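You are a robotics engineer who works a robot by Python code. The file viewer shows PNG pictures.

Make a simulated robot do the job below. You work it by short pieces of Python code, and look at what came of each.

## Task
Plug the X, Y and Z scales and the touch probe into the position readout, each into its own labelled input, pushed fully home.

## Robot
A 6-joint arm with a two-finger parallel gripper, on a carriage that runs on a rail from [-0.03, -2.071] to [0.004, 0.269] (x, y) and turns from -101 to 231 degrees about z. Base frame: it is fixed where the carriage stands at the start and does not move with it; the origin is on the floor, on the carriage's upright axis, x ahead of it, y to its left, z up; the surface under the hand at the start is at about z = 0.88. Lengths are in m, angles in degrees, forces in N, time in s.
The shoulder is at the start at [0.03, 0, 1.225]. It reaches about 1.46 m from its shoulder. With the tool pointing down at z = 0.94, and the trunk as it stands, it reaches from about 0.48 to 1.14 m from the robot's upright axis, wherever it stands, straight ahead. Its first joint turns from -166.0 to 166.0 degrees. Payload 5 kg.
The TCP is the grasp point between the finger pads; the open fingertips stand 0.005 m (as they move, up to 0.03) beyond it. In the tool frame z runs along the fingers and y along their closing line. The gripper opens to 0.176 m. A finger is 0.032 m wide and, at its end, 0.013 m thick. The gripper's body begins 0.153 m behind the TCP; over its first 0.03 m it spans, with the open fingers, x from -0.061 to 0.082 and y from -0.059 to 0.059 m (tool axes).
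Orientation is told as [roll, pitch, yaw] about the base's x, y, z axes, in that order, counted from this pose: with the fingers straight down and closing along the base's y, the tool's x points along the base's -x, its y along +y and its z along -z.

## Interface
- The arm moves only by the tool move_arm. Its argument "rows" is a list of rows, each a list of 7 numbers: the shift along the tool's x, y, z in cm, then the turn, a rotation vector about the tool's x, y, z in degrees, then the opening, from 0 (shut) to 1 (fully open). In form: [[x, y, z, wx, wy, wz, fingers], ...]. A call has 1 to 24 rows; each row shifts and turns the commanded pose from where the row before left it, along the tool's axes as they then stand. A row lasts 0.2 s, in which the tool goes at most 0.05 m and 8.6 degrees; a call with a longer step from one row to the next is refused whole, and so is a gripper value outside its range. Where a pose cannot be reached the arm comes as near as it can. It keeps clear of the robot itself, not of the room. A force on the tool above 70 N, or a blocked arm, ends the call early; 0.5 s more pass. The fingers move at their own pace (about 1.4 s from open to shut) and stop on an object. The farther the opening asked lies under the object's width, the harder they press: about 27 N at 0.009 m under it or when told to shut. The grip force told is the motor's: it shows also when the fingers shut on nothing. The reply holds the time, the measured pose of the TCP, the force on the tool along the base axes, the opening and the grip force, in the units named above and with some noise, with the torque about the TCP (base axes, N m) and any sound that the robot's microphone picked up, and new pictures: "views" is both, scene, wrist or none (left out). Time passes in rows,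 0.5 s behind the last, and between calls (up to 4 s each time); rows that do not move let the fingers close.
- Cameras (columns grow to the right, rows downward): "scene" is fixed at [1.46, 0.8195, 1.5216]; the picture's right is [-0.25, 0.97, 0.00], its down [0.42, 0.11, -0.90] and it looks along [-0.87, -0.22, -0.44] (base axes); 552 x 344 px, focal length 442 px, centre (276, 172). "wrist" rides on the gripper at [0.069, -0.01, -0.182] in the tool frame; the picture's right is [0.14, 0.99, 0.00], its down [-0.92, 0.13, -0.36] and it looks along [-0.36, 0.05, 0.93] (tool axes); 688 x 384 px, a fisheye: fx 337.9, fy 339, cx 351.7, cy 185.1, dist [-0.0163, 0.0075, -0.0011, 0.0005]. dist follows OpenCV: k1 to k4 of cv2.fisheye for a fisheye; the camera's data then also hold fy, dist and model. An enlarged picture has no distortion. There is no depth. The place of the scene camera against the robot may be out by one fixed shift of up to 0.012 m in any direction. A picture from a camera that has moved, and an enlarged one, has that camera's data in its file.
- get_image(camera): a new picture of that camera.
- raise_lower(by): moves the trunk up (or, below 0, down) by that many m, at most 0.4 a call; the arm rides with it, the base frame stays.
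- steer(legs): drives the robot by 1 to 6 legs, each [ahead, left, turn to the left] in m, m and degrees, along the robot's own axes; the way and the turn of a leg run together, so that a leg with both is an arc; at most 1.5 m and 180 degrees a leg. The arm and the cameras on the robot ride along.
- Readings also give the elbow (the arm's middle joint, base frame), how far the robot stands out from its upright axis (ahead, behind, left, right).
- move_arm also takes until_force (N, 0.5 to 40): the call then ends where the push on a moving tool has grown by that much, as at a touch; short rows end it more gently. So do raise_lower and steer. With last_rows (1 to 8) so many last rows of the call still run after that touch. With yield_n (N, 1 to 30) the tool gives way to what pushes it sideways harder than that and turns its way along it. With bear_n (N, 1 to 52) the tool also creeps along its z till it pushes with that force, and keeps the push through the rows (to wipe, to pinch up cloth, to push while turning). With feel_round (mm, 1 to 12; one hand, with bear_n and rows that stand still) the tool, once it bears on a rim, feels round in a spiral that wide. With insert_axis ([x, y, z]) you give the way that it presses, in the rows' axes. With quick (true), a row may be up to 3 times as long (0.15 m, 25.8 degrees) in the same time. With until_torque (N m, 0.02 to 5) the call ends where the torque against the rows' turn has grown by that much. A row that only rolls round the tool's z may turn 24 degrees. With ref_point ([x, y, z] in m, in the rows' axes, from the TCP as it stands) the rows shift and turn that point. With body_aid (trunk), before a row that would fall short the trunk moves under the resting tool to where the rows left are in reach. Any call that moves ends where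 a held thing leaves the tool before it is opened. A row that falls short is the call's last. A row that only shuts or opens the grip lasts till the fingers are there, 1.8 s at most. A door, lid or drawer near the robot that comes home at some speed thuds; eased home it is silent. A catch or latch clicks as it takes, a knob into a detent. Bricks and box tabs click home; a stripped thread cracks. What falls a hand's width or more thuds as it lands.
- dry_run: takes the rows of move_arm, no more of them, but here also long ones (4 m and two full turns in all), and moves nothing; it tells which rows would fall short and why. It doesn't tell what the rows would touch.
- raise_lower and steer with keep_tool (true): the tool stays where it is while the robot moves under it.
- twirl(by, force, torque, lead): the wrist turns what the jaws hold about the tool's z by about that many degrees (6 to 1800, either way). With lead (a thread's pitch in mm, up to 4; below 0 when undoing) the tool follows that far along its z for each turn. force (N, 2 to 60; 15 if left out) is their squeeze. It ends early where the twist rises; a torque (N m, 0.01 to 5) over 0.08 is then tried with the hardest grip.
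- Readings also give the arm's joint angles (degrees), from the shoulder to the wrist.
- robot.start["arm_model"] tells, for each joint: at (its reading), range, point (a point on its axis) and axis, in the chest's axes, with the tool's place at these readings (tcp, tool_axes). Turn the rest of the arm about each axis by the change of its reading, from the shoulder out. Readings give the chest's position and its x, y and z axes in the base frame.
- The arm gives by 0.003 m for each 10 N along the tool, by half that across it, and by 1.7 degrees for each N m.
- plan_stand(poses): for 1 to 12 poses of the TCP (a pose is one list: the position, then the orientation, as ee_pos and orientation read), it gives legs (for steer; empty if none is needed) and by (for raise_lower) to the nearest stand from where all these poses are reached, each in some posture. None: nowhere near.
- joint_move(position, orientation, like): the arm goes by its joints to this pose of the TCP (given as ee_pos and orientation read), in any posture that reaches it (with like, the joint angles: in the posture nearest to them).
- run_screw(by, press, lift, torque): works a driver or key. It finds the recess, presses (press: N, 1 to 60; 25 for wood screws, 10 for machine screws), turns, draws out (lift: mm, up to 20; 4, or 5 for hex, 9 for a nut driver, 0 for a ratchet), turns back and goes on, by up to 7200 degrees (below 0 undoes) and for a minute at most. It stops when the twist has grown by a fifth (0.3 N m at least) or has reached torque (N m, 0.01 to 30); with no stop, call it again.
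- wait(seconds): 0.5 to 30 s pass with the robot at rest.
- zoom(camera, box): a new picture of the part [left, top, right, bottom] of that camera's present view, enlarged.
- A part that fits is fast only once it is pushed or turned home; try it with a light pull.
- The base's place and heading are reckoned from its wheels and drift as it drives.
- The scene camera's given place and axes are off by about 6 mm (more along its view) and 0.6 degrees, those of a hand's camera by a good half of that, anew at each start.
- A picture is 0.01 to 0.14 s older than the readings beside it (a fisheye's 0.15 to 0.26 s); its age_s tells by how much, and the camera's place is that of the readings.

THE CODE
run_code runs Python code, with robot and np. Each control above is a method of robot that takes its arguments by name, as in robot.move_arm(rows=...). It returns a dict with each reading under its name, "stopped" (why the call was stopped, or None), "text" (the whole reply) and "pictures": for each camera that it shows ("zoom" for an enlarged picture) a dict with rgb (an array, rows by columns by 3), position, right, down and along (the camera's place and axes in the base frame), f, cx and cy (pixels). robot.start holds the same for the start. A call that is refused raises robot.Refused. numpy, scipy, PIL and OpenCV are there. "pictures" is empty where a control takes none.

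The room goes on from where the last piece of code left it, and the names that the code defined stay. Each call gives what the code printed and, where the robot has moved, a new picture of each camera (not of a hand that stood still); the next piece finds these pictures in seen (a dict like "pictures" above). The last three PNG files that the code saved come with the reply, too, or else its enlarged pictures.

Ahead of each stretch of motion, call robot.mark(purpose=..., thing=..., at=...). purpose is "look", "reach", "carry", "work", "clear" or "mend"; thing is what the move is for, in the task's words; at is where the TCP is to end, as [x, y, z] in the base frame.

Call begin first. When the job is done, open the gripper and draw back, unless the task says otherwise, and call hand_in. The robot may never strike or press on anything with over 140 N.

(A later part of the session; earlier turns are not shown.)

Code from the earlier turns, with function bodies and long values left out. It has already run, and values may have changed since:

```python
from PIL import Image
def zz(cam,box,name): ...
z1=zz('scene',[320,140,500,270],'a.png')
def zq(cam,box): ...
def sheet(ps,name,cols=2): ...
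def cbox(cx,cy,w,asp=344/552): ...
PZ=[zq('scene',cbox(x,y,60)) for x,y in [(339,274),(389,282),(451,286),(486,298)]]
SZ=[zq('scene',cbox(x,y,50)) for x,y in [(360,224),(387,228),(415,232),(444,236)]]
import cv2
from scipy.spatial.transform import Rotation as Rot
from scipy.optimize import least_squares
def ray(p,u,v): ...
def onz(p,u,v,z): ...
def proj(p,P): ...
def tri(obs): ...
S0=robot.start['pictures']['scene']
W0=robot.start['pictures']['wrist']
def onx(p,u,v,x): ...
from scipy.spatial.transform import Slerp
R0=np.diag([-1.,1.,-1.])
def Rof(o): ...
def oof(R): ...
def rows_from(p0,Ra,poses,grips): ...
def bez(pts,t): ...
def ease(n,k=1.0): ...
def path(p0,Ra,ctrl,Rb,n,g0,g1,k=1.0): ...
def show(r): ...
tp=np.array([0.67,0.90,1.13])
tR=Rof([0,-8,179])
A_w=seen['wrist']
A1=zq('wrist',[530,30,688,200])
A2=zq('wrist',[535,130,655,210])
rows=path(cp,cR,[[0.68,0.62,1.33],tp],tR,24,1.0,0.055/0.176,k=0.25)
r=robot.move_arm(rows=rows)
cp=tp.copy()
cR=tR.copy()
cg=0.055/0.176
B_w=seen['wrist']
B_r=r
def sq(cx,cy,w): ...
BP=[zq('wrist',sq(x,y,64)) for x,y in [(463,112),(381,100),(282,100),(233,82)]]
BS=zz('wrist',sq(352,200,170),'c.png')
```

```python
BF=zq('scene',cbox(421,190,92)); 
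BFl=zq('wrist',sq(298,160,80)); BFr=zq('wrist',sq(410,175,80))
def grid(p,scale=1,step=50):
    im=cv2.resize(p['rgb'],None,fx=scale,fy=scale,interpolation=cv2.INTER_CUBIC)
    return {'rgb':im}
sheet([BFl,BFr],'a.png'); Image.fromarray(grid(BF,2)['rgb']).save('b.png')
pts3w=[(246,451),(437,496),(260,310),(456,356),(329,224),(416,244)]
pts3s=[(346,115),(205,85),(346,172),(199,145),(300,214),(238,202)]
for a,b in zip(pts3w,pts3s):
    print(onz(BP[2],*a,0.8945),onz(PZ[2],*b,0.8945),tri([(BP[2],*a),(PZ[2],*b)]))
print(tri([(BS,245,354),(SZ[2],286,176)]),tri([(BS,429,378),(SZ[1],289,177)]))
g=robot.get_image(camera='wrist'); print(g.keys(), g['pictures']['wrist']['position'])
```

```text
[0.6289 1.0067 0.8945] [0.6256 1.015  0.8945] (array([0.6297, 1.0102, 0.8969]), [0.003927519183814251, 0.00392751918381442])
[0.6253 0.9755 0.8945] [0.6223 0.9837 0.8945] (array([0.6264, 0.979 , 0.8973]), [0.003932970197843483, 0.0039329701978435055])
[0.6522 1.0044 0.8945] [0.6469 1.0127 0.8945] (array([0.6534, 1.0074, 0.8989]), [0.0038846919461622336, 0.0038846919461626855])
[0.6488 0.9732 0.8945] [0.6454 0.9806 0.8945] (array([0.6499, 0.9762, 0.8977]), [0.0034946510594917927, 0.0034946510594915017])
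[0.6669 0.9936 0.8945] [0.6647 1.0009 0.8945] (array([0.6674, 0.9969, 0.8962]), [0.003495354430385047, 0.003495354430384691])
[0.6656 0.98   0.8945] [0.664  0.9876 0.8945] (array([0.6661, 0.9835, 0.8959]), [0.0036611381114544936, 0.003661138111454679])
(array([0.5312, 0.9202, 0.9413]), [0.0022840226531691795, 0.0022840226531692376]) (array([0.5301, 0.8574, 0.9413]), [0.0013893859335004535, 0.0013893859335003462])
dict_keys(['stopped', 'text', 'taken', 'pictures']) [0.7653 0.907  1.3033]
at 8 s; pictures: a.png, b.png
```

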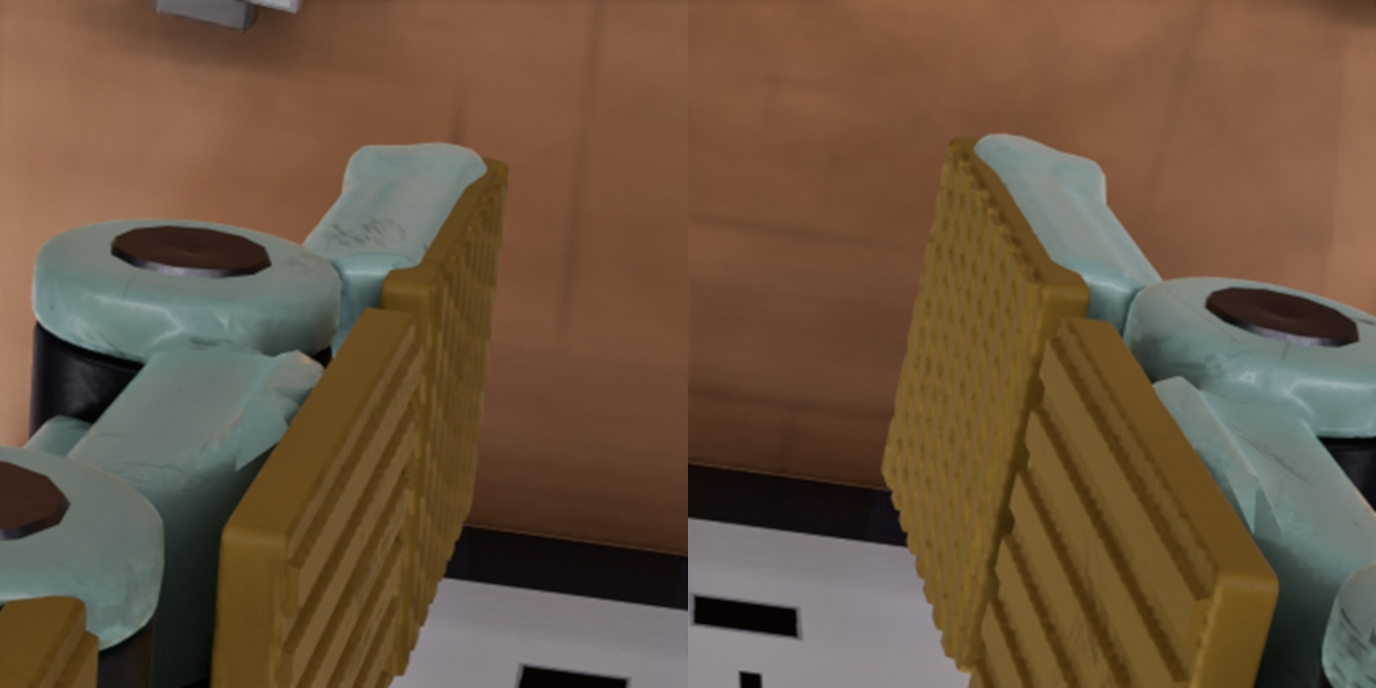

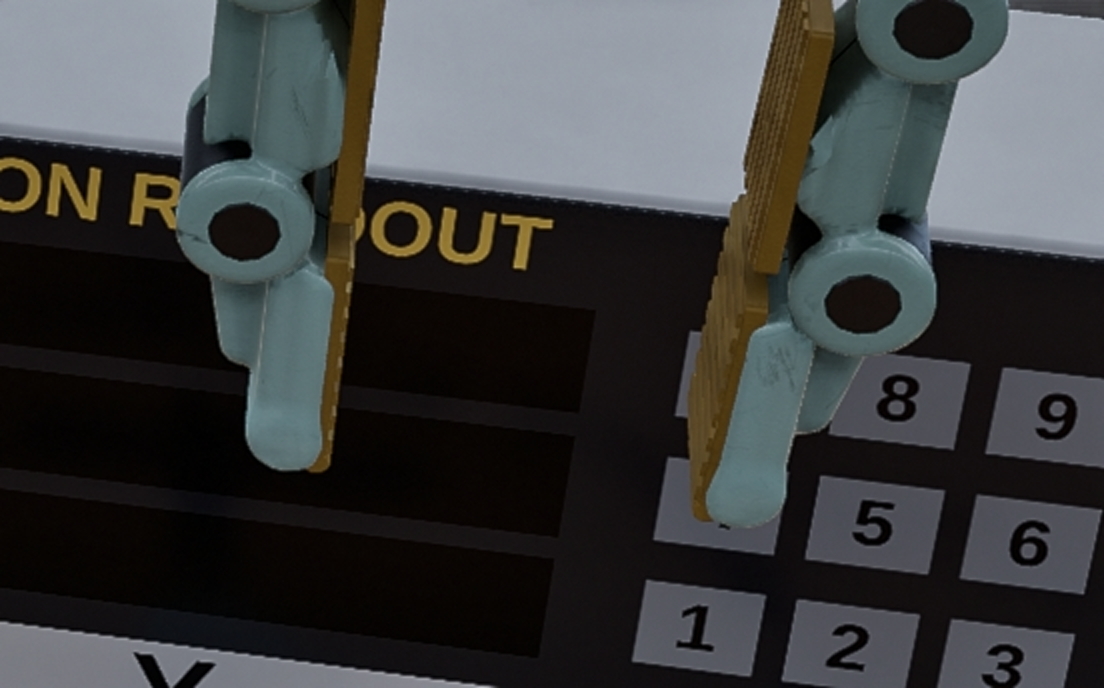

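```python
def ortho(p,O,ex,ey,nx,ny,res):
    xs,ys=np.meshgrid(np.arange(nx)*res,np.arange(ny)*res)
    P=np.array(O)+xs.reshape(-1,1)*np.array(ex)+ys.reshape(-1,1)*np.array(ey)
    uv=proj(p,P).astype(np.float32).reshape(ny,nx,2)
    return cv2.remap(p['rgb'],uv[...,0],uv[...,1],cv2.INTER_CUBIC)
BT=zq('wrist',sq(352,100,300))
ST=zq('scene',cbox(410,275,190))
ims=[ortho(p,[0.50,0.70,0.88],[0,1,0],[1,0,0],840,600,0.0005) for p in (ST,BT,A2,A1)]
sheet([{'rgb':i} for i in ims],'a.png')
Image.fromarray(cv2.resize(A2['rgb'][260:460,0:600],None,fx=2.5,fy=2.5,interpolation=cv2.INTER_CUBIC)).save('b.png')
```

```text
Traceback (most recent call last):
  File "code12", line 7, in <module>
    BT=zq('wrist',sq(352,100,300))
  File "code2", line 3, in zq
    r=robot.zoom(camera=cam,box=box)
Refused: -50.0 is not a number from 0 to 384
at 8 s; pictures: none, as the robot has not moved
```

```python
def sq(cx,cy,w):
    hx=min(w/2,cx,688-cx); hy=min(w/2,cy,384-cy)
    return [cx-hx,cy-hy,cx+hx,cy+hy]
BT=zq('wrist',sq(352,100,300))
ST=zq('scene',cbox(410,275,190))
ims=[ortho(p,[0.50,0.70,0.88],[0,1,0],[1,0,0],840,600,0.0005) for p in (ST,BT,A2,A1)]
sheet([{'rgb':i} for i in ims],'a.png')
Image.fromarray(cv2.resize(A2['rgb'][260:460,0:600],None,fx=2.5,fy=2.5,interpolation=cv2.INTER_CUBIC)).save('b.png')
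```

```text
at 8 s; pictures: a.png, b.png
```

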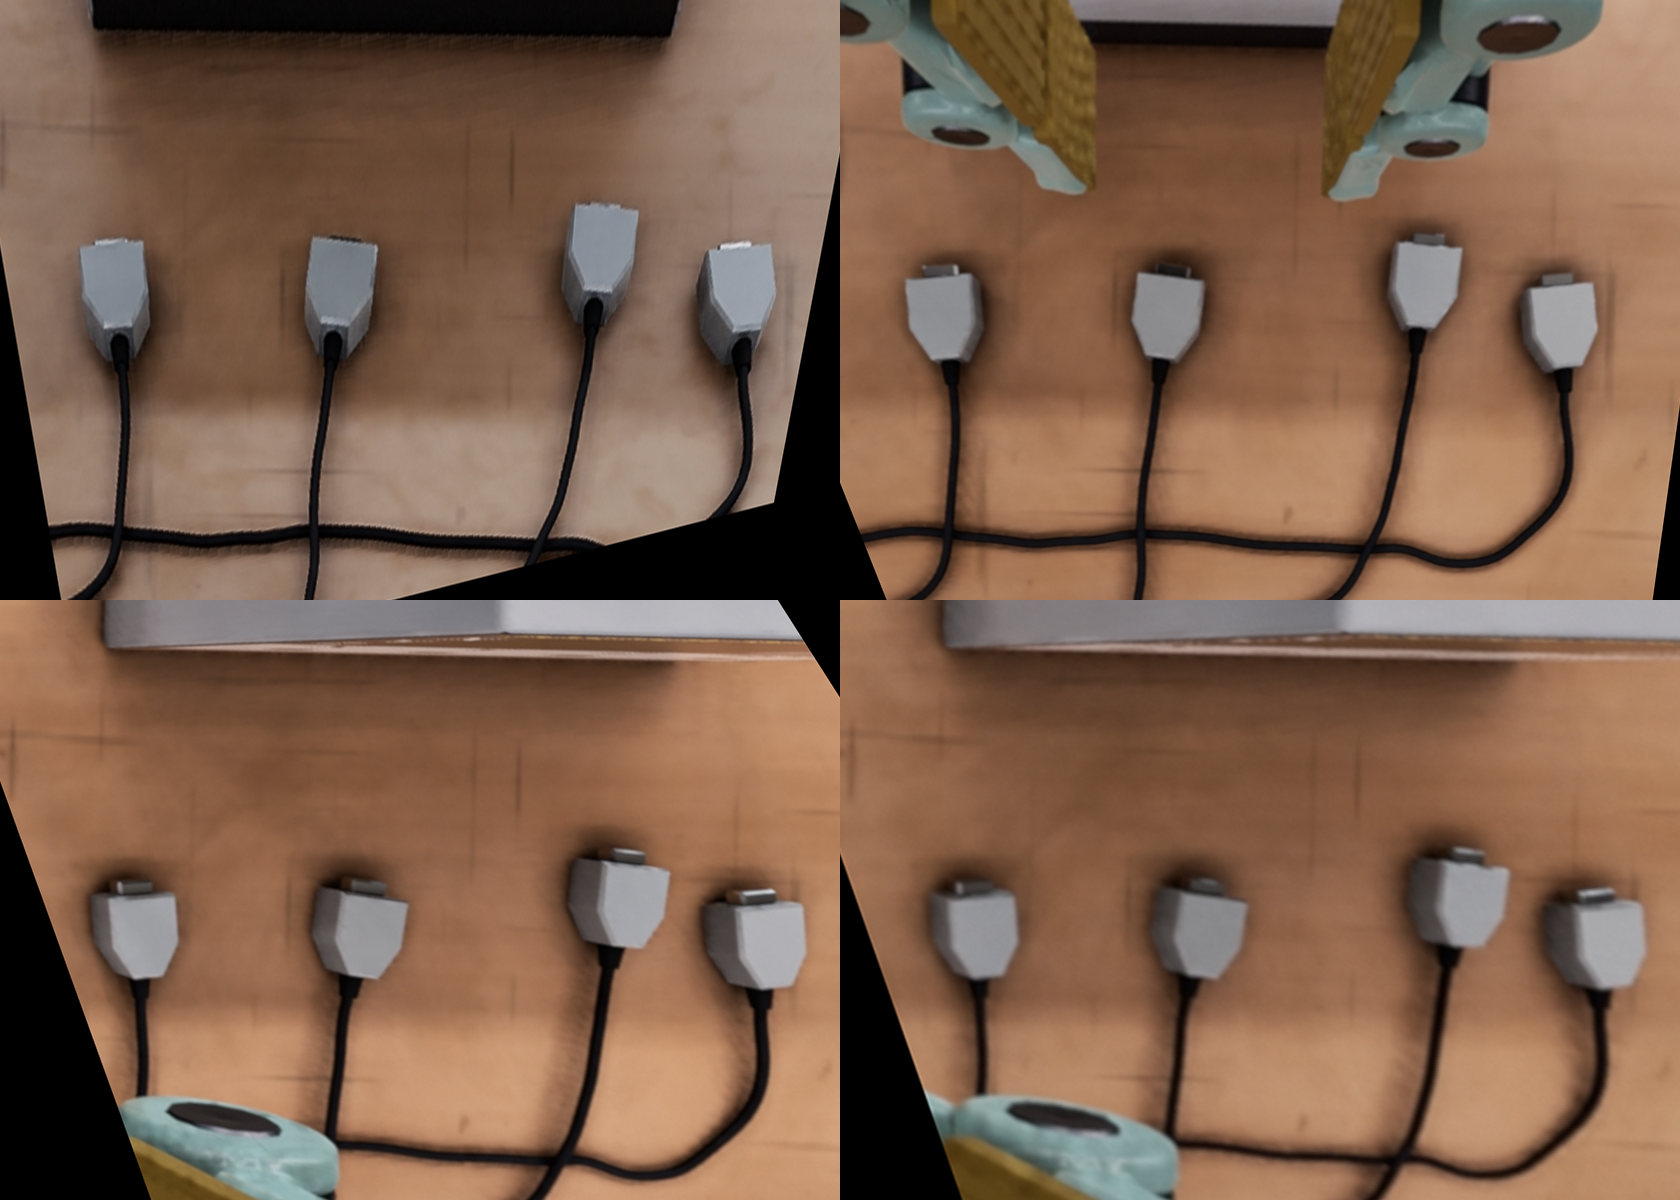

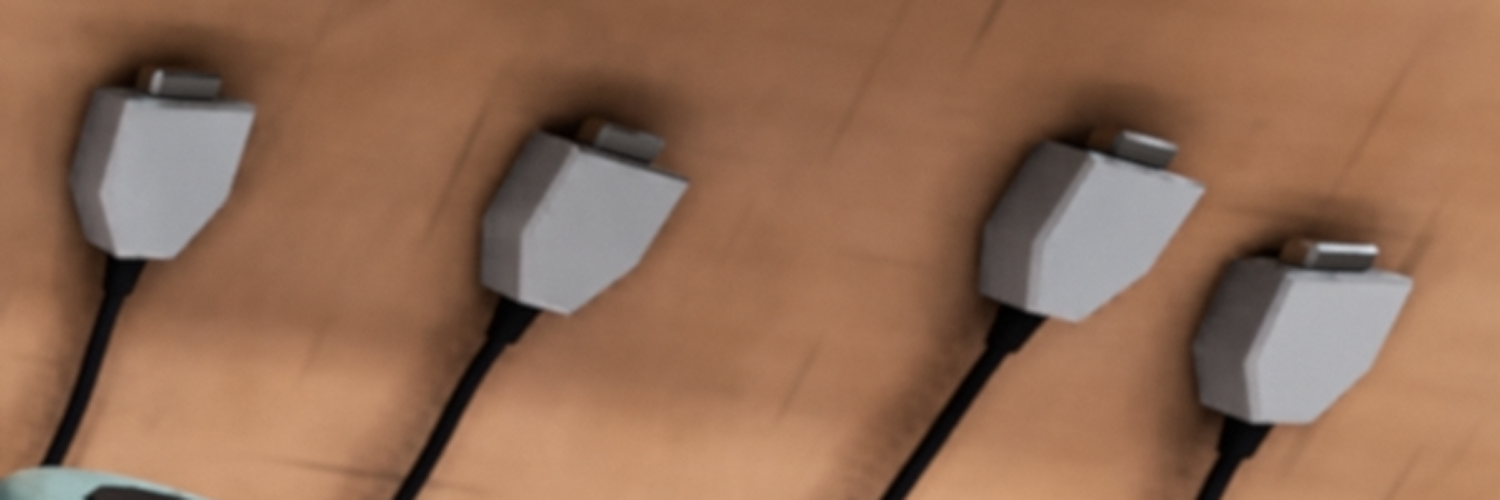

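```python
from scipy.spatial import ConvexHull
from scipy.ndimage import map_coordinates, gaussian_filter
# plug frame: origin at centre of the hood's front face, x toward the cable, z up
def hood(d):
    W,L1,L,Wr,H,c,cf=d
    out=[(0,-W/2),(0,W/2),(L1,W/2),(L,Wr/2),(L,-Wr/2),(L1,-W/2)]
    inn=[(cf,-W/2+c),(cf,W/2-c),(L1,W/2-c),(L-c,Wr/2-c*0.6),(L-c,-Wr/2+c*0.6),(L1,-W/2+c)]
    V=[(a,b,H/2) for a,b in inn]+[(a,b,H/2-c) for a,b in out]+[(a,b,-H/2+c) for a,b in out]+[(a,b,-H/2) for a,b in inn]
    return np.array(V)
D0=np.array([0.032,0.0235,0.041,0.015,0.016,0.0012,0.0003])
def xf(V,pos,R): return V@R.T+pos
def Rz(a): return Rot.from_euler('z',a,degrees=True).as_matrix()
def feat(p):
    if '_f' not in p:
        a=p['rgb'].astype(float)+4
        p['_f']=gaussian_filter((a[...,2]-a[...,0])/(a[...,2]+a[...,0]),1.0)
        p['_g']=gaussian_filter(a.mean(2),1.0)
    return p['_f'],p['_g']
def sil_edges(p,Vw,rng,mode='sat',step=5):
    uv=proj(p,Vw); h=ConvexHull(uv).vertices; c=uv.mean(0); F=feat(p)[0 if mode=='sat' else 1]; out=[]
    for i,j in zip(h,np.roll(h,-1)):
        e=uv[j]-uv[i]; L=np.linalg.norm(e)
        if L<10: continue
        n=np.array([e[1],-e[0]])/L
        if n@(uv[i]-c)<0:n=-n
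        front={i%6,j%6}=={0,1}; rear={i%6,j%6}=={3,4}
        for t in np.linspace(0.1,0.9,max(3,int(L/step))):
            if front and 0.17<t<0.83: continue
            if rear and 0.12<t<0.88: continue
            q=uv[i]+t*e; s=np.arange(-rng,rng+.01,0.25)
            P=q+s[:,None]*n; v=map_coordinates(F,[P[:,1],P[:,0]],order=1)
            g=-gaussian_filter(np.gradient(v),2); k=g.argmax()
            if 0<k<len(s)-1: out.append((i,j,*P[k]))
    return np.array(out)
def edge_res(p,Vw,E):
    uv=proj(p,Vw); a=uv[E[:,0].astype(int)]; b=uv[E[:,1].astype(int)]; e=b-a; d=E[:,2:4]-a
    return (e[:,0]*d[:,1]-e[:,1]*d[:,0])/np.linalg.norm(e,axis=1)
def fit_flat(p,x0,z,D=None,rngs=(14,8,4,3)):
    D=D0 if D is None else D
    x=np.array(x0,float)
    for rng in rngs:
        E=sil_edges(p,xf(hood(D),[x[0],x[1],z],Rz(x[2])),rng)
        s=least_squares(lambda x:edge_res(p,xf(hood(D),[x[0],x[1],z],Rz(x[2])),E),x,loss='soft_l1',x_scale=[.001,.001,1]); x=s.x
    return x,E,np.sqrt(np.mean(s.fun**2))
def draw(p,Vw,E=None,im=None,col=(0,255,0)):
    im=p['rgb'].copy() if im is None else im; uv=proj(p,Vw); h=ConvexHull(uv).vertices
    cv2.polylines(im,[(uv[h]*16).astype(np.int32)],True,col,1,cv2.LINE_AA,4)
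    cv2.polylines(im,[(uv[:6]*16).astype(np.int32)],True,(0,255,255),1,cv2.LINE_AA,4)
    if E is not None:
        for e in E: cv2.circle(im,(int(e[2]*16),int(e[3]*16)),14,(255,0,0),-1,cv2.LINE_AA,4)
    return {'rgb':im}
def init2(p,a,b,z=0.895):
    A=onz(p,*a,z);B=onz(p,*b,z)
    if A[1]>B[1]:A,B=B,A
    m=(A+B)/2; return [m[0],m[1],np.degrees(np.arctan2(-(B-A)[0],(B-A)[1]))]
iB=[((214,476),(409,485)),((219,444),(406,492)),((246,451),(437,496)),((282,485),(479,492))]
iS=[((208,90),(339,102)),((222,78),(358,109)),((205,85),(346,115)),((185,80),(333,94))]
iA=[[(a/2.5,b/2.5+260) for a,b in q] for q in [((127,97),(256,103)),((579,146),(690,181)),((1090,151),(1205,187)),((1290,268),(1413,278))]]
PE=[];ims={'B':[],'S':[],'A':[]}
for k in range(4):
    for nm,p,ii,rn in (('B',BP[k],iB[k],(8,4,3)),('S',PZ[k],iS[k],(8,4,3)),('A',A2,iA[k],(3,2,2))):
        x,E,e=fit_flat(p,init2(p,*ii),0.888,rngs=rn); print(k,nm,x,round(e,2),len(E)); PE.append((k,nm,p,E))
        ims[nm].append(draw(p,xf(hood(D0),[x[0],x[1],0.888],Rz(x[2])),E))
sheet(ims['B'],'a.png'); sheet(ims['S'],'b.png')
```

```text
0 B [0.6418 0.7544 3.2213] 1.3 97
0 S [0.6421 0.7568 6.2129] 0.95 68
0 A [0.6449 0.7601 4.588 ] 0.45 33
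1 B [ 0.6409  0.8665 -7.3098] 1.14 98
1 S [ 0.6407  0.8715 -8.2477] 1.04 70
1 A [ 0.6451  0.8744 -9.292 ] 0.59 36
2 B [ 0.6265  0.9918 -7.7366] 1.3 92
2 S [ 0.6242  0.9986 -5.3328] 1.07 72
2 A [ 0.6299  1.0016 -6.8199] 0.46 38
3 B [0.6464 1.0544 4.4216] 1.34 75
3 S [0.644  1.0635 5.9876] 0.88 74
3 A [0.6497 1.0663 4.2404] 0.39 33
at 8 s; pictures: a.png, b.png
```

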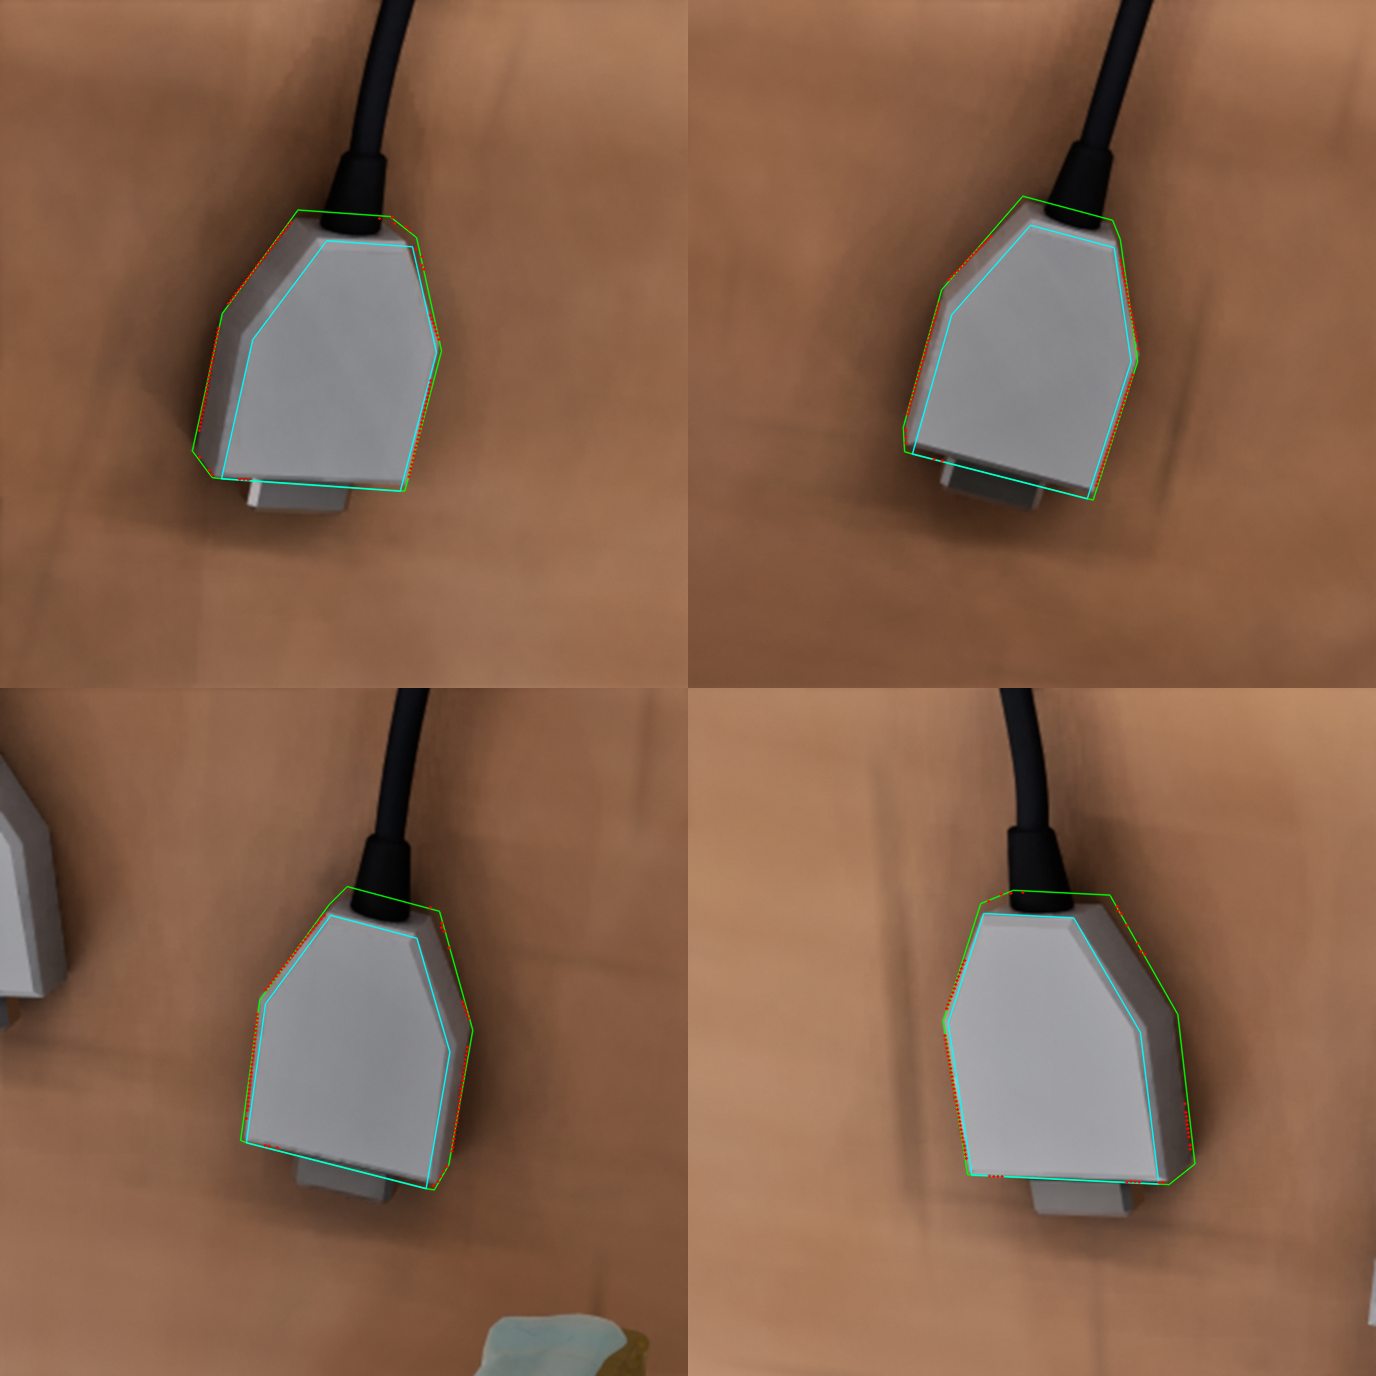

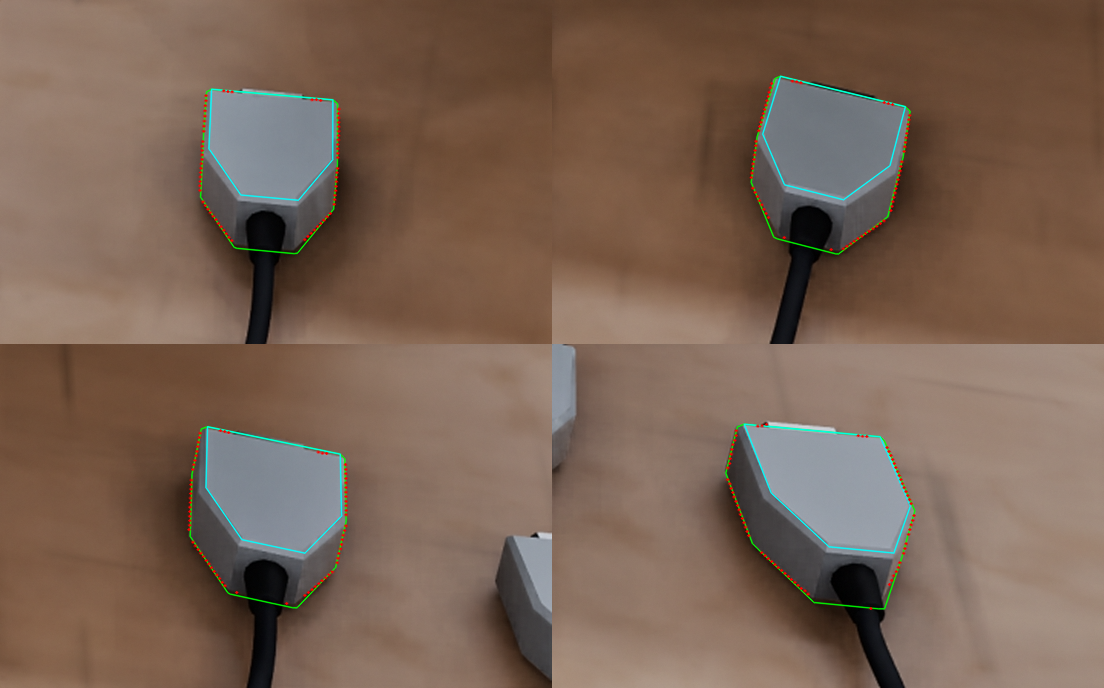

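```python
def camR(p):
    U,_,Vt=np.linalg.svd(np.stack([p['right'],p['down'],p['along']],1)); return U@Vt
def rv(v): return Rot.from_rotvec(v,degrees=True).as_matrix()
def setcam(p,pos,R):
    q=dict(p); q['position']=pos; q['right'],q['down'],q['along']=R[:,0],R[:,1],R[:,2]; return q
for p,pos,o in [(W0,[0.604,0.0723,1.3108],[0.1,0.1,0]),(A_w,[0.6078,0.3326,1.3099],[0,0,-0.3]),(B_w,B_r['ee_pos'],B_r['orientation'])]:
    R=Rof(o); print(R.T@(p['position']-pos),Rot.from_matrix(R.T@camR(p)).as_rotvec(degrees=True))
# quad fit of a dark socket opening
def quad(p,c,thr=None):
    g=gaussian_filter(p['rgb'].astype(float).mean(2),0.7)
    from scipy.ndimage import label
    u,v=int(c[0]),int(c[1]); dark=g[v-1:v+2,u-1:u+2].mean()
    thr=thr or dark+30
    lab,_=label(g<thr); m=(lab==lab[v,u]).astype(np.uint8)
    cnt=max(cv2.findContours(m,cv2.RETR_EXTERNAL,cv2.CHAIN_APPROX_NONE)[0],key=len)[:,0].astype(float)
    d=cnt-cnt.mean(0); ev,evec=np.linalg.eigh(np.cov(d.T)); ax=evec[:,1]*np.sign(evec[0,1]); ay=np.array([-ax[1],ax[0]])
    a=d@ax/np.sqrt(ev[1]); b=d@ay/np.sqrt(ev[0])
    C=np.array([cnt[np.argmax(sa*a+sb*b)] for sa,sb in [(-1,-1),(1,-1),(1,1),(-1,1)]])
    for it in range(2):
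        Ls=[]
        for i in range(4):
            e=C[(i+1)%4]-C[i]; n=np.array([e[1],-e[0]]); n/=np.linalg.norm(n); pts=[]
            for t in np.linspace(.15,.85,15):
                s=np.arange(-4,4.01,.1); P=C[i]+t*e+s[:,None]*n; val=map_coordinates(g,[P[:,1],P[:,0]],order=1)
                k=np.argmax(val>thr); pts.append(P[k])
            pts=np.array(pts); mu=pts.mean(0); nn=np.linalg.svd(pts-mu)[2][1]; Ls.append((nn,nn@mu))
        C=np.array([np.linalg.solve(np.array([Ls[i-1][0],Ls[i][0]]),[Ls[i-1][1],Ls[i][1]]) for i in range(4)])
    return C
SQ=[quad(p,c) for p,c in zip(SZ,[(289,180),(289,177),(286,176),(281,175)])]
for p,C in zip(SZ,SQ): print(np.array([onx(p,*c,0.52) for c in C])[:,1:].ravel())
BS2=zq('wrist',sq(349,206,80)); Image.fromarray(BS2['rgb']).save('a.png')
BQ=[quad(BS2,proj(BS2,onx(BS,*c,0.52))[0]) for c in [(429,378),(245,354)]]
for C in BQ: print(np.array([onx(BS2,*c,0.522) for c in C])[:,1:].ravel())
```

```text
[ 0.0698 -0.0102 -0.181 ] [-17.458  -15.4323  81.0493]
[ 0.0676 -0.0096 -0.1825] [-17.3935 -15.269   81.1974]
[ 0.0693 -0.0087 -0.1832] [-17.48   -15.2778  80.9524]
[0.7857 0.9396 0.8038 0.9395 0.8034 0.9306 0.7854 0.9308]
[0.85   0.9391 0.8682 0.9389 0.8678 0.9301 0.8497 0.9303]
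[0.9145 0.9385 0.9327 0.9384 0.9323 0.9296 0.9141 0.9297]
[0.979  0.938  0.9973 0.9379 0.9969 0.9291 0.9787 0.9292]
[0.8633 0.9254 0.8457 0.9261 0.846  0.9344 0.8637 0.9337]
[0.9273 0.9231 0.9094 0.9237 0.9098 0.9321 0.9277 0.9314]
at 8 s; pictures: a.png
```

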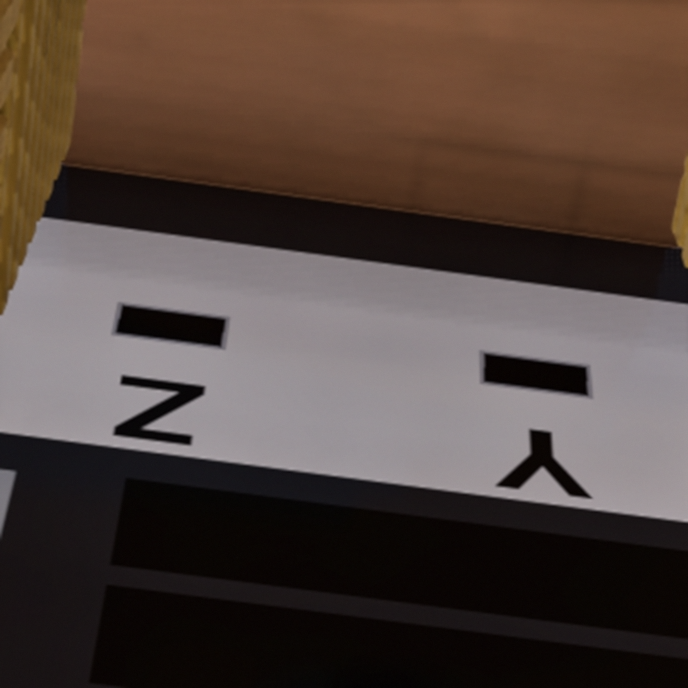

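```python
Mt0=np.array([0.069,-0.0098,-0.182]); MR0=rv([-17.44,-15.33,81.07])
STOPS={}
def add_stop(n,r,wp,cmd=None):
    ps=[np.array(r['ee_pos'])]; Rs=[Rof(r['orientation'])]
    Rc=camR(wp)@MR0.T; Rs.append(Rc); ps.append(wp['position']-Rc@Mt0)
    if cmd is not None: ps.append(np.array(cmd[0])); Rs.append(cmd[1])
    STOPS[n]=(np.mean(ps,0),Rot.from_matrix(Rs).mean().as_matrix())
    print(n,[x.round(4) for x in ps],[oof(R).round(2) for R in Rs])
add_stop('A',{'ee_pos':[0.6078,0.3326,1.3099],'orientation':[0,0,-0.3]},A_w)
add_stop('B',B_r,B_w,(cp,cR))
PAR={'m':(np.zeros(6),[.35]*3+[.003]*3),'s':(np.zeros(6),[.6]*3+[.01]*3),'zt':(np.array([0.88]),[.01]),
     'D':(np.array([0.031,0.0225,0.0395,0.0145,0.015,0.0012,0.0003]),[.002]*5+[.0004,.0003]),
     'ro':(np.array([0.521,0.89,0.933,0.]),[.02,.02,.02,5]),'so':(np.array([0.064,0.018,0.0088]),[.003,.001,.001]),
     'A':(np.zeros(6),[.1]*3+[.0008]*3),'B':(np.zeros(6),[.07]*3+[.0006]*3),
     'fg':(np.array([0.02,0.018,0.042,-0.02,0.0275]),[.02,.004,.005,.02,.001])}
for k,x in enumerate([[0.643,0.757,4.5],[0.642,0.87,-8],[0.627,0.996,-7],[0.647,1.06,4.5]]): PAR['p%d'%k]=(np.array(x),[.05,.05,20])
X={k:v[0].copy() for k,v in PAR.items()}
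def tool(X,n):
    p,R=STOPS[n]; d=X.get(n,np.zeros(6)); return p+d[3:],rv(d[:3])@R
def cam(X,n,p):
    if n=='S': return setcam(p,S0['position']+X['s'][3:],rv(X['s'][:3])@SR0)
    t,R=tool(X,n); return setcam(p,t+R@(Mt0+X['m'][3:]),R@rv(X['m'][:3])@MR0)
SR0=camR(S0)
def sock(X,i):
    ro=X['ro']; return ro[:3]+Rz(ro[3])@[0,(i-1.5)*X['so'][0],0]
def sockC(X,i,flip):
    a,b=X['so'][1]/2,X['so'][2]/2; C=np.array([[0,-a,b],[0,a,b],[0,a,-b],[0,-a,-b]])*(-1 if flip else 1)
    return xf(C,sock(X,i),Rz(X['ro'][3]))
def plugV(X,k):
    x=X['p%s'%k]; return xf(hood(X['D']),[x[0],x[1],X['zt'][0]+X['D'][4]/2],Rz(x[2]))
SOB=[('S',SZ[i],i,SQ[i]) for i in range(4)]+[('B',BS2,1,BQ[0]),('B',BS2,2,BQ[1])]
PAIR=[(('A',A1,a),('S',z1,b),0.0012) for a,b in [((84,381),(92,263)),((268,399),(105,78)),((630,459),(457,118)),((354,229),(120,30))]]
PLANE=[]  # (kind,n1,p1,uv1,n2,p2,uv2,sigma)
def rays(p,uv):
    uv=np.atleast_2d(uv); return ((uv[:,:1]-p['cx'])/p['f'])*p['right']+((uv[:,1:]-p['cy'])/p['f'])*p['down']+p['along']
def plane(X,kind):
    if kind=='t': return np.array([0,0,X['zt'][0]]),np.array([0,0,1.])
    return X['ro'][:3],Rz(X['ro'][3])[:,0]
def hit(p,uv,O,n):
    d=rays(p,uv); return p['position']+d*(((O-p['position'])@n)/(d@n))[:,None]
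def fingres(X):
    zt,xd,yd,zd,hw=X['fg']; t,R=tool(X,'B'); o=[]
    for n,p,P,uv,sg in [('B',BFl,[.016,-hw,zt],(509,164),4),('B',BFl,[-.016,-hw,zt],(472,510),5),('B',BFl,[xd,-yd,zd],(191,247),1.5),
        ('B',BFr,[.016,hw,zt],(262,139),4),('B',BFr,[-.016,hw,zt],(194,470),4),('B',BFr,[xd,yd,zd],(594,315),1.5),
        ('S',BF,[xd,yd,zd],(122,115.5),.5),('S',BF,[xd,-yd,zd],(431.5,152),.5),('S',BF,[.016,hw,zt],(165,236),1),('S',BF,[.016,-hw,zt],(346.5,260),1)]:
        o.append((proj(cam(X,n,p),t+R@P)[0]-uv)/sg)
    return np.concatenate(o)
EXTRA=[]
def resid(X,parts=False):
    o={}
    o['prior']=np.concatenate([(X[k]-PAR[k][0])/PAR[k][1] for k in PAR])
    o['plug']=np.concatenate([edge_res(cam(X,n,p),plugV(X,k),E)/2.0 for k,n,p,E in PE])
    o['sock']=np.concatenate([(proj(cam(X,n,p),sockC(X,i,n!='S'))-C).ravel()/1.0 for n,p,i,C in SOB])
    l=[]
    for (n1,p1,a),(n2,p2,b),sg in PAIR:
        o1,d1=ray(cam(X,n1,p1),*a);o2,d2=ray(cam(X,n2,p2),*b); c=np.cross(d1,d2); l.append((o1-o2)@c/np.linalg.norm(c)/sg)
    # face of the readout: its front corners lie in the panel's plane
    O,nn=plane(X,'p')
    for q in PAIR[:3]:
        P,_=tri([(cam(X,q[0][0],q[0][1]),*q[0][2]),(cam(X,q[1][0],q[1][1]),*q[1][2])]); l.append(((P-O)@nn+0.001)/0.002)
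    o['pair']=np.array(l); o['fing']=fingres(X)
    if PLANE: o['plane']=np.concatenate([(hit(cam(X,n1,p1),a,*plane(X,kd))-hit(cam(X,n2,p2),b,*plane(X,kd))).ravel()/sg for kd,n1,p1,a,n2,p2,b,sg in PLANE])
    if EXTRA: o['extra']=np.concatenate([np.atleast_1d(f(X)) for f in EXTRA])
    return o if parts else np.concatenate(list(o.values()))
def solve(verbose=True):
    global X
    ks=list(PAR); sz=[len(PAR[k][0]) for k in ks]; sc=np.concatenate([PAR[k][1] for k in ks]); x0=np.concatenate([X[k] for k in ks])
    un=lambda v:dict(zip(ks,np.split(x0+v*sc,np.cumsum(sz)[:-1])))
    s=least_squares(lambda v:resid(un(v)),np.zeros(len(x0)),loss='soft_l1',f_scale=1.5,max_nfev=25); X=un(s.x)
    if verbose:
        sd=dict(zip(ks,np.split(np.sqrt(np.diag(np.linalg.inv(s.jac.T@s.jac)))*sc,np.cumsum(sz)[:-1])))
        for k in ks: print(k,X[k],'+-',sd[k])
        print({k:round(float(np.sqrt(np.mean(v**2))),2) for k,v in resid(X,True).items()})
def refresh(rng=5):
    for i,(k,n,p,E) in enumerate(PE):
        feat(p); PE[i]=(k,n,p,sil_edges(cam(X,n,p),plugV(X,k),rng if n!='A' else 2.5))
def match(kd,n1,p1,n2,p2,region,res=0.0004,half=24,rng=8,mincc=0.75,sg=0.0005,stride=24):
    O,nn=plane(X,kd)
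    if kd=='t': ex,ey=np.array([0,1.,0]),np.array([1.,0,0]); O=O+[region[0],region[2],0]; nx=int((region[3]-region[2])/res); ny=int((region[1]-region[0])/res)
    else: ex,ey=Rz(X['ro'][3])[:,1],np.array([0,0,-1.]); O=O+ex*region[0]-ey*region[3]; nx=int((region[1]-region[0])/res); ny=int((region[3]-region[2])/res)
    c1,c2=cam(X,n1,p1),cam(X,n2,p2); I=[];Z=[]
    for c in (c1,c2):
        o=ortho(c,O,ex,ey,nx,ny,res); g=np.log(o.astype(np.float32).mean(2)+20); I.append((gaussian_filter(g,1.5)-gaussian_filter(g,7)).astype(np.float32))
    a=[];b=[]
    for y in range(half+rng,ny-half-rng,stride):
        for x in range(half+rng,nx-half-rng,stride):
            T=I[0][y-half:y+half+1,x-half:x+half+1]
            gy,gx=np.gradient(T); ev=np.linalg.eigvalsh(np.cov(gx.ravel(),gy.ravel()))
            if ev[0]<0.12*ev[1] or ev[0]<1e-8: continue
            cc=cv2.matchTemplate(I[1][y-half-rng:y+half+rng+1,x-half-rng:x+half+rng+1],T,cv2.TM_CCOEFF_NORMED)
            j,i=np.unravel_index(cc.argmax(),cc.shape)
            if cc[j,i]<mincc or min(i,j)==0 or max(i,j)==2*rng: continue
            dx=i-rng+0.5*(cc[j,i-1]-cc[j,i+1])/(cc[j,i-1]-2*cc[j,i]+cc[j,i+1]); dy=j-rng+0.5*(cc[j-1,i]-cc[j+1,i])/(cc[j-1,i]-2*cc[j,i]+cc[j+1,i])
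            P=O+ex*x*res+ey*y*res; a.append(proj(c1,P)[0]); b.append(proj(c2,P+ex*dx*res+ey*dy*res)[0])
    print('matches',kd,n1,n2,len(a))
    if a: PLANE.append((kd,n1,p1,np.array(a),n2,p2,np.array(b),sg))
solve(False); refresh(6); solve(False); refresh(4)
match('p','B',BS,'S',z1,[-0.06,0.09,-0.02,0.145],mincc=0.85)
solve()
```

```text
A [array([0.6078, 0.3326, 1.3099]), array([0.609 , 0.3328, 1.3103])] [array([ 0. ,  0. , -0.3]), array([ 0.03,  0.08, -0.42])]
B [array([0.6707, 0.8996, 1.1317]), array([0.6712, 0.8983, 1.1329]), array([0.67, 0.9 , 1.13])] [array([  0.1,  -8.1, 179. ]), array([  0.12,  -8.1 , 179.13]), array([  0.,  -8., 179.])]
matches p B S 89
m [ 0.4109 -0.0361 -0.5459 -0.0001 -0.0014 -0.0019] +- [0.0626 0.0912 0.0813 0.0005 0.0003 0.003 ]
s [ 0.0598 -0.0623  0.0118 -0.0052 -0.0002 -0.0078] +- [0.0398 0.1482 0.103  0.0023 0.0016 0.0036]
zt [0.875] +- [0.0031]
D [0.0322 0.0239 0.0402 0.014  0.0149 0.0008 0.    ] +- [0.0001 0.0002 0.0002 0.0002 0.0004 0.0002 0.0001]
ro [ 0.522   0.8907  0.9298 -0.6199] +- [0.0008 0.0007 0.0032 0.1166]
so [0.064  0.0179 0.0087] +- [0.0001 0.0001 0.0001]
A [-0.0122  0.0208 -0.008  -0.0001 -0.0001 -0.0004] +- [0.0709 0.0923 0.0685 0.0007 0.0008 0.0008]
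B [0.0199 0.0087 0.0113 0.0001 0.     0.0003] +- [0.0571 0.0671 0.0613 0.0006 0.0006 0.0006]
fg [ 0.0342  0.0179  0.0455 -0.0113  0.0277] +- [0.0031 0.0003 0.0002 0.003  0.0002]
p0 [0.6415 0.7576 5.4285] +- [0.0007 0.0005 0.218 ]
p1 [ 0.6401  0.8712 -7.3752] +- [0.0007 0.0006 0.2028]
p2 [ 0.6236  0.9981 -5.8631] +- [0.0008 0.0008 0.2   ]
p3 [0.6429 1.0627 5.5629] +- [0.0009 0.0009 0.2076]
{'prior': 0.43, 'plug': 0.25, 'sock': 0.76, 'pair': 0.75, 'fing': 0.57, 'plane': 0.35}
at 8 s; pictures: none, as the robot has not moved
```

```python
TILT=8
def grasp_pose(k,back=0.0035,clear=0.002):
    x=X['p%s'%k]; R=Rof([0,-TILT,180+x[2]]); a=np.radians(TILT)
    tip=np.array([x[0],x[1],X['zt'][0]])+Rz(x[2])@[back+0.016*np.cos(a),0,clear+0.016*np.sin(a)]
    return tip-R[:,2]*X['fg'][0],R
def go(ctrl,R,n,g=None,k=1.0,extra=0,**kw):
    global cp,cR,cg
    g=cg if g is None else g
    rows=path(cp,cR,ctrl,R,n,cg,g,k)+[[0,0,0,0,0,0,g]]*extra
    r=robot.move_arm(rows=rows,**kw); cp=np.array(ctrl[-1],float); cR=R.copy(); cg=g; show(r); return r
gp,gR=grasp_pose(2); pre=gp+[0,0,0.04]; print(gp,pre)
robot.mark(purpose='reach',thing='X scale plug',at=list(map(float,gp)))
r=go([pre+[0,0,0.09],pre],gR,9,0.052/0.176)
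```

```text
[0.6476 0.9957 0.9132] [0.6476 0.9957 0.9532]
{'stopped': None, 'time': 10.2, 'ee_pos': [0.6474, 0.996, 0.9521], 'orientation': [0.1, -8.1, 174.1], 'ft_force': [-0.4, -0.1, -0.2], 'moment': [-0.01, 0.01, 0.01], 'gripper_width': 0.0518, 'grasp_force': 0.0, 'joint angles': [-48.2, 58.4, 0.0, 68.4, 7.5, 58.3, -130.6], 'elbow': [0.4215, 0.6898, 1.5251]}
at 10 s; pictures: scene, wrist
```

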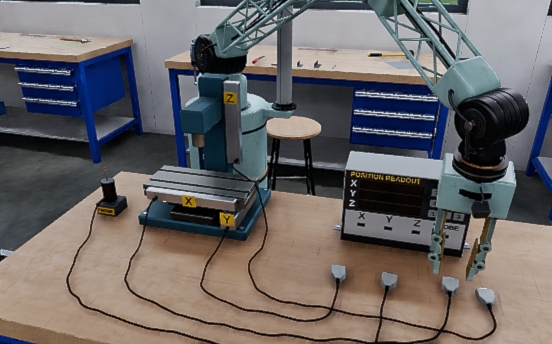

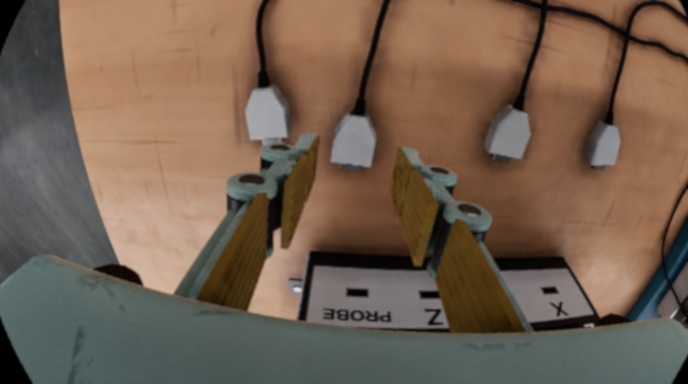

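```python
def new_stop(n,r):
    wp=robot.get_image(camera='wrist')['pictures']['wrist']
    add_stop(n,r,wp,(cp,cR)); PAR[n]=(np.zeros(6),[.07]*3+[.0006]*3); X[n]=np.zeros(6); return wp
def wz(n,wp,P,w):
    u,v=proj(cam(X,n,wp),P)[0]; return zq('wrist',list(map(float,sq(u,v,w))))
def sz(P,w):
    u,v=proj(cam(X,'S',S0),P)[0]; return zq('scene',list(map(float,cbox(u,v,w))))
def add_plug(n,wp,k,w=80):
    p=wz(n,wp,plugV(X,k).mean(0),w); feat(p); c=cam(X,n,p); z=X['zt'][0]+X['D'][4]/2
    x,E,e=fit_flat(c,X['p%s'%k],z,X['D'],rngs=(25,14,8,5)); print('plug',k,x,'was',X['p%s'%k],round(e,2)); PE.append((k,n,p,E)); return p
def add_sock(n,wp,i,w=70):
    p=wz(n,wp,sock(X,i),w); c=cam(X,n,p); C=quad(p,proj(c,sock(X,i))[0]); print('sock',i,(C-proj(c,sockC(X,i,True))).mean(0)); SOB.append((n,p,i,C)); return p
C_w=new_stop('C',r)
CP=[add_plug('C',C_w,k) for k in range(4)]
CS=[add_sock('C',C_w,i) for i in (0,3)]
solve(False); refresh(4); solve()
sheet([draw(cam(X,'C',CP[k]),plugV(X,k)) for k in (2,3)]+CS,'a.png')
CF=sz(plugV(X,2).mean(0)+[0,0,0.035],100); Image.fromarray(grid(CF,2)['rgb']).save('b.png')
print(grasp_pose(2)[0],tool(X,'C')[0])
```

```text
C [array([0.6474, 0.996 , 0.9521]), array([0.6469, 0.9947, 0.9521]), array([0.6476, 0.9957, 0.9532])] [array([  0.1,  -8.1, 174.1]), array([  0.16,  -8.  , 174.14]), array([  0.  ,  -8.  , 174.14])]
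plug 0 [0.6414 0.7567 6.5115] was [0.6415 0.7576 5.4285] 2.08
plug 1 [ 0.6381  0.8686 -6.7105] was [ 0.6401  0.8712 -7.3752] 1.87
plug 2 [ 0.6245  1.0005 -9.5315] was [ 0.6236  0.9981 -5.8631] 2.4
plug 3 [0.6458 1.0631 5.7028] was [0.6429 1.0627 5.5629] 2.11
sock 0 [41.9193 31.5253]
code15:23: RuntimeWarning: invalid value encountered in divide
  e=C[(i+1)%4]-C[i]; n=np.array([e[1],-e[0]]); n/=np.linalg.norm(n); pts=[]
Traceback (most recent call last):
  File "code18", line 16, in <module>
    CS=[add_sock('C',C_w,i) for i in (0,3)]
        ~~~~~~~~^^^^^^^^^^^
  File "code18", line 13, in add_sock
    p=wz(n,wp,sock(X,i),w); c=cam(X,n,p); C=quad(p,proj(c,sock(X,i))[0]); print('sock',i,(C-proj(c,sockC(X,i,True))).mean(0)); SOB.append((n,p,i,C)); return p
                                            ~~~~^^^^^^^^^^^^^^^^^^^^^^^^
  File "code15", line 27, in quad
    pts=np.array(pts); mu=pts.mean(0); nn=np.linalg.svd(pts-mu)[2][1]; Ls.append((nn,nn@mu))
                                          ~~~~~~~~~~~~~^^^^^^^^
numpy.linalg.LinAlgError: SVD did not converge
at 10 s; pictures: 060_zoom.png, 061_zoom.png, 062_zoom.png
```

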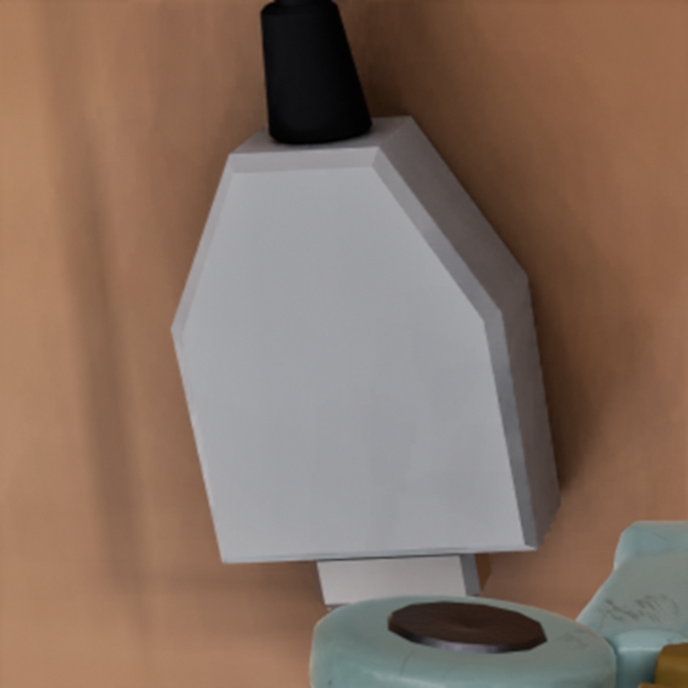

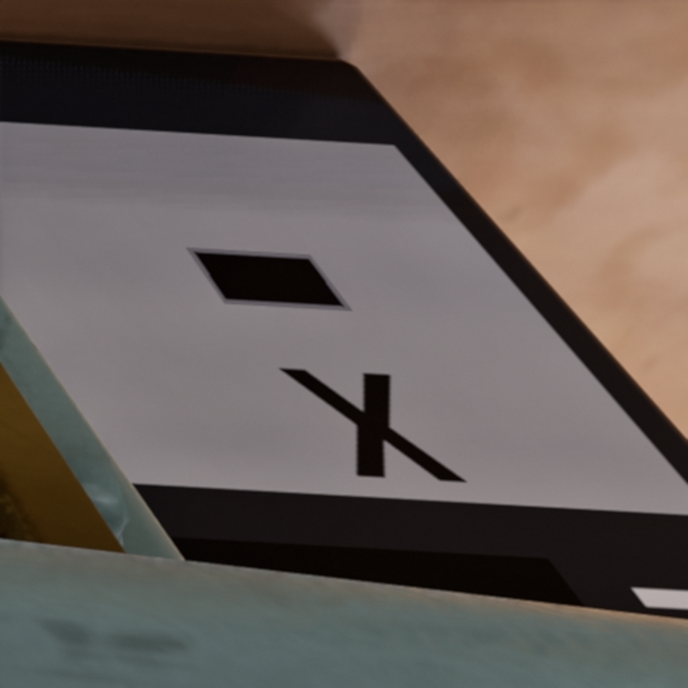

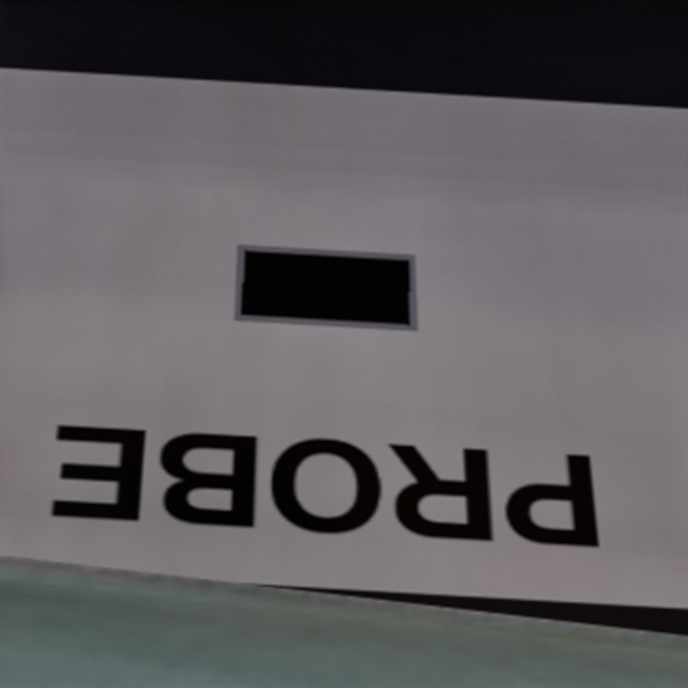

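```python
SOB[:]=[s for s in SOB if s[0]!='C']
sheet([draw(cam(X,'C',CP[k]),plugV(X,k)) for k in range(4)],'a.png')
CS=[zq('wrist',sq(549,290,64)),zq('wrist',sq(357,292,64))]
for p,i in zip(CS,(0,3)): print(proj(cam(X,'C',p),sock(X,i)),p['f'],p['cx'],p['cy'],p['position'],p['age_s'])
sheet(CS,'b.png')
```

```text
[[351.6719 357.2645]] 2069.8 -1127.4 -444.0 [0.7411 0.9954 1.1227] 0.227
[[362.9906 382.4444]] 2566.5 300.3 -505.8 [0.7411 0.9954 1.1227] 0.227
at 10 s; pictures: a.png, b.png
```

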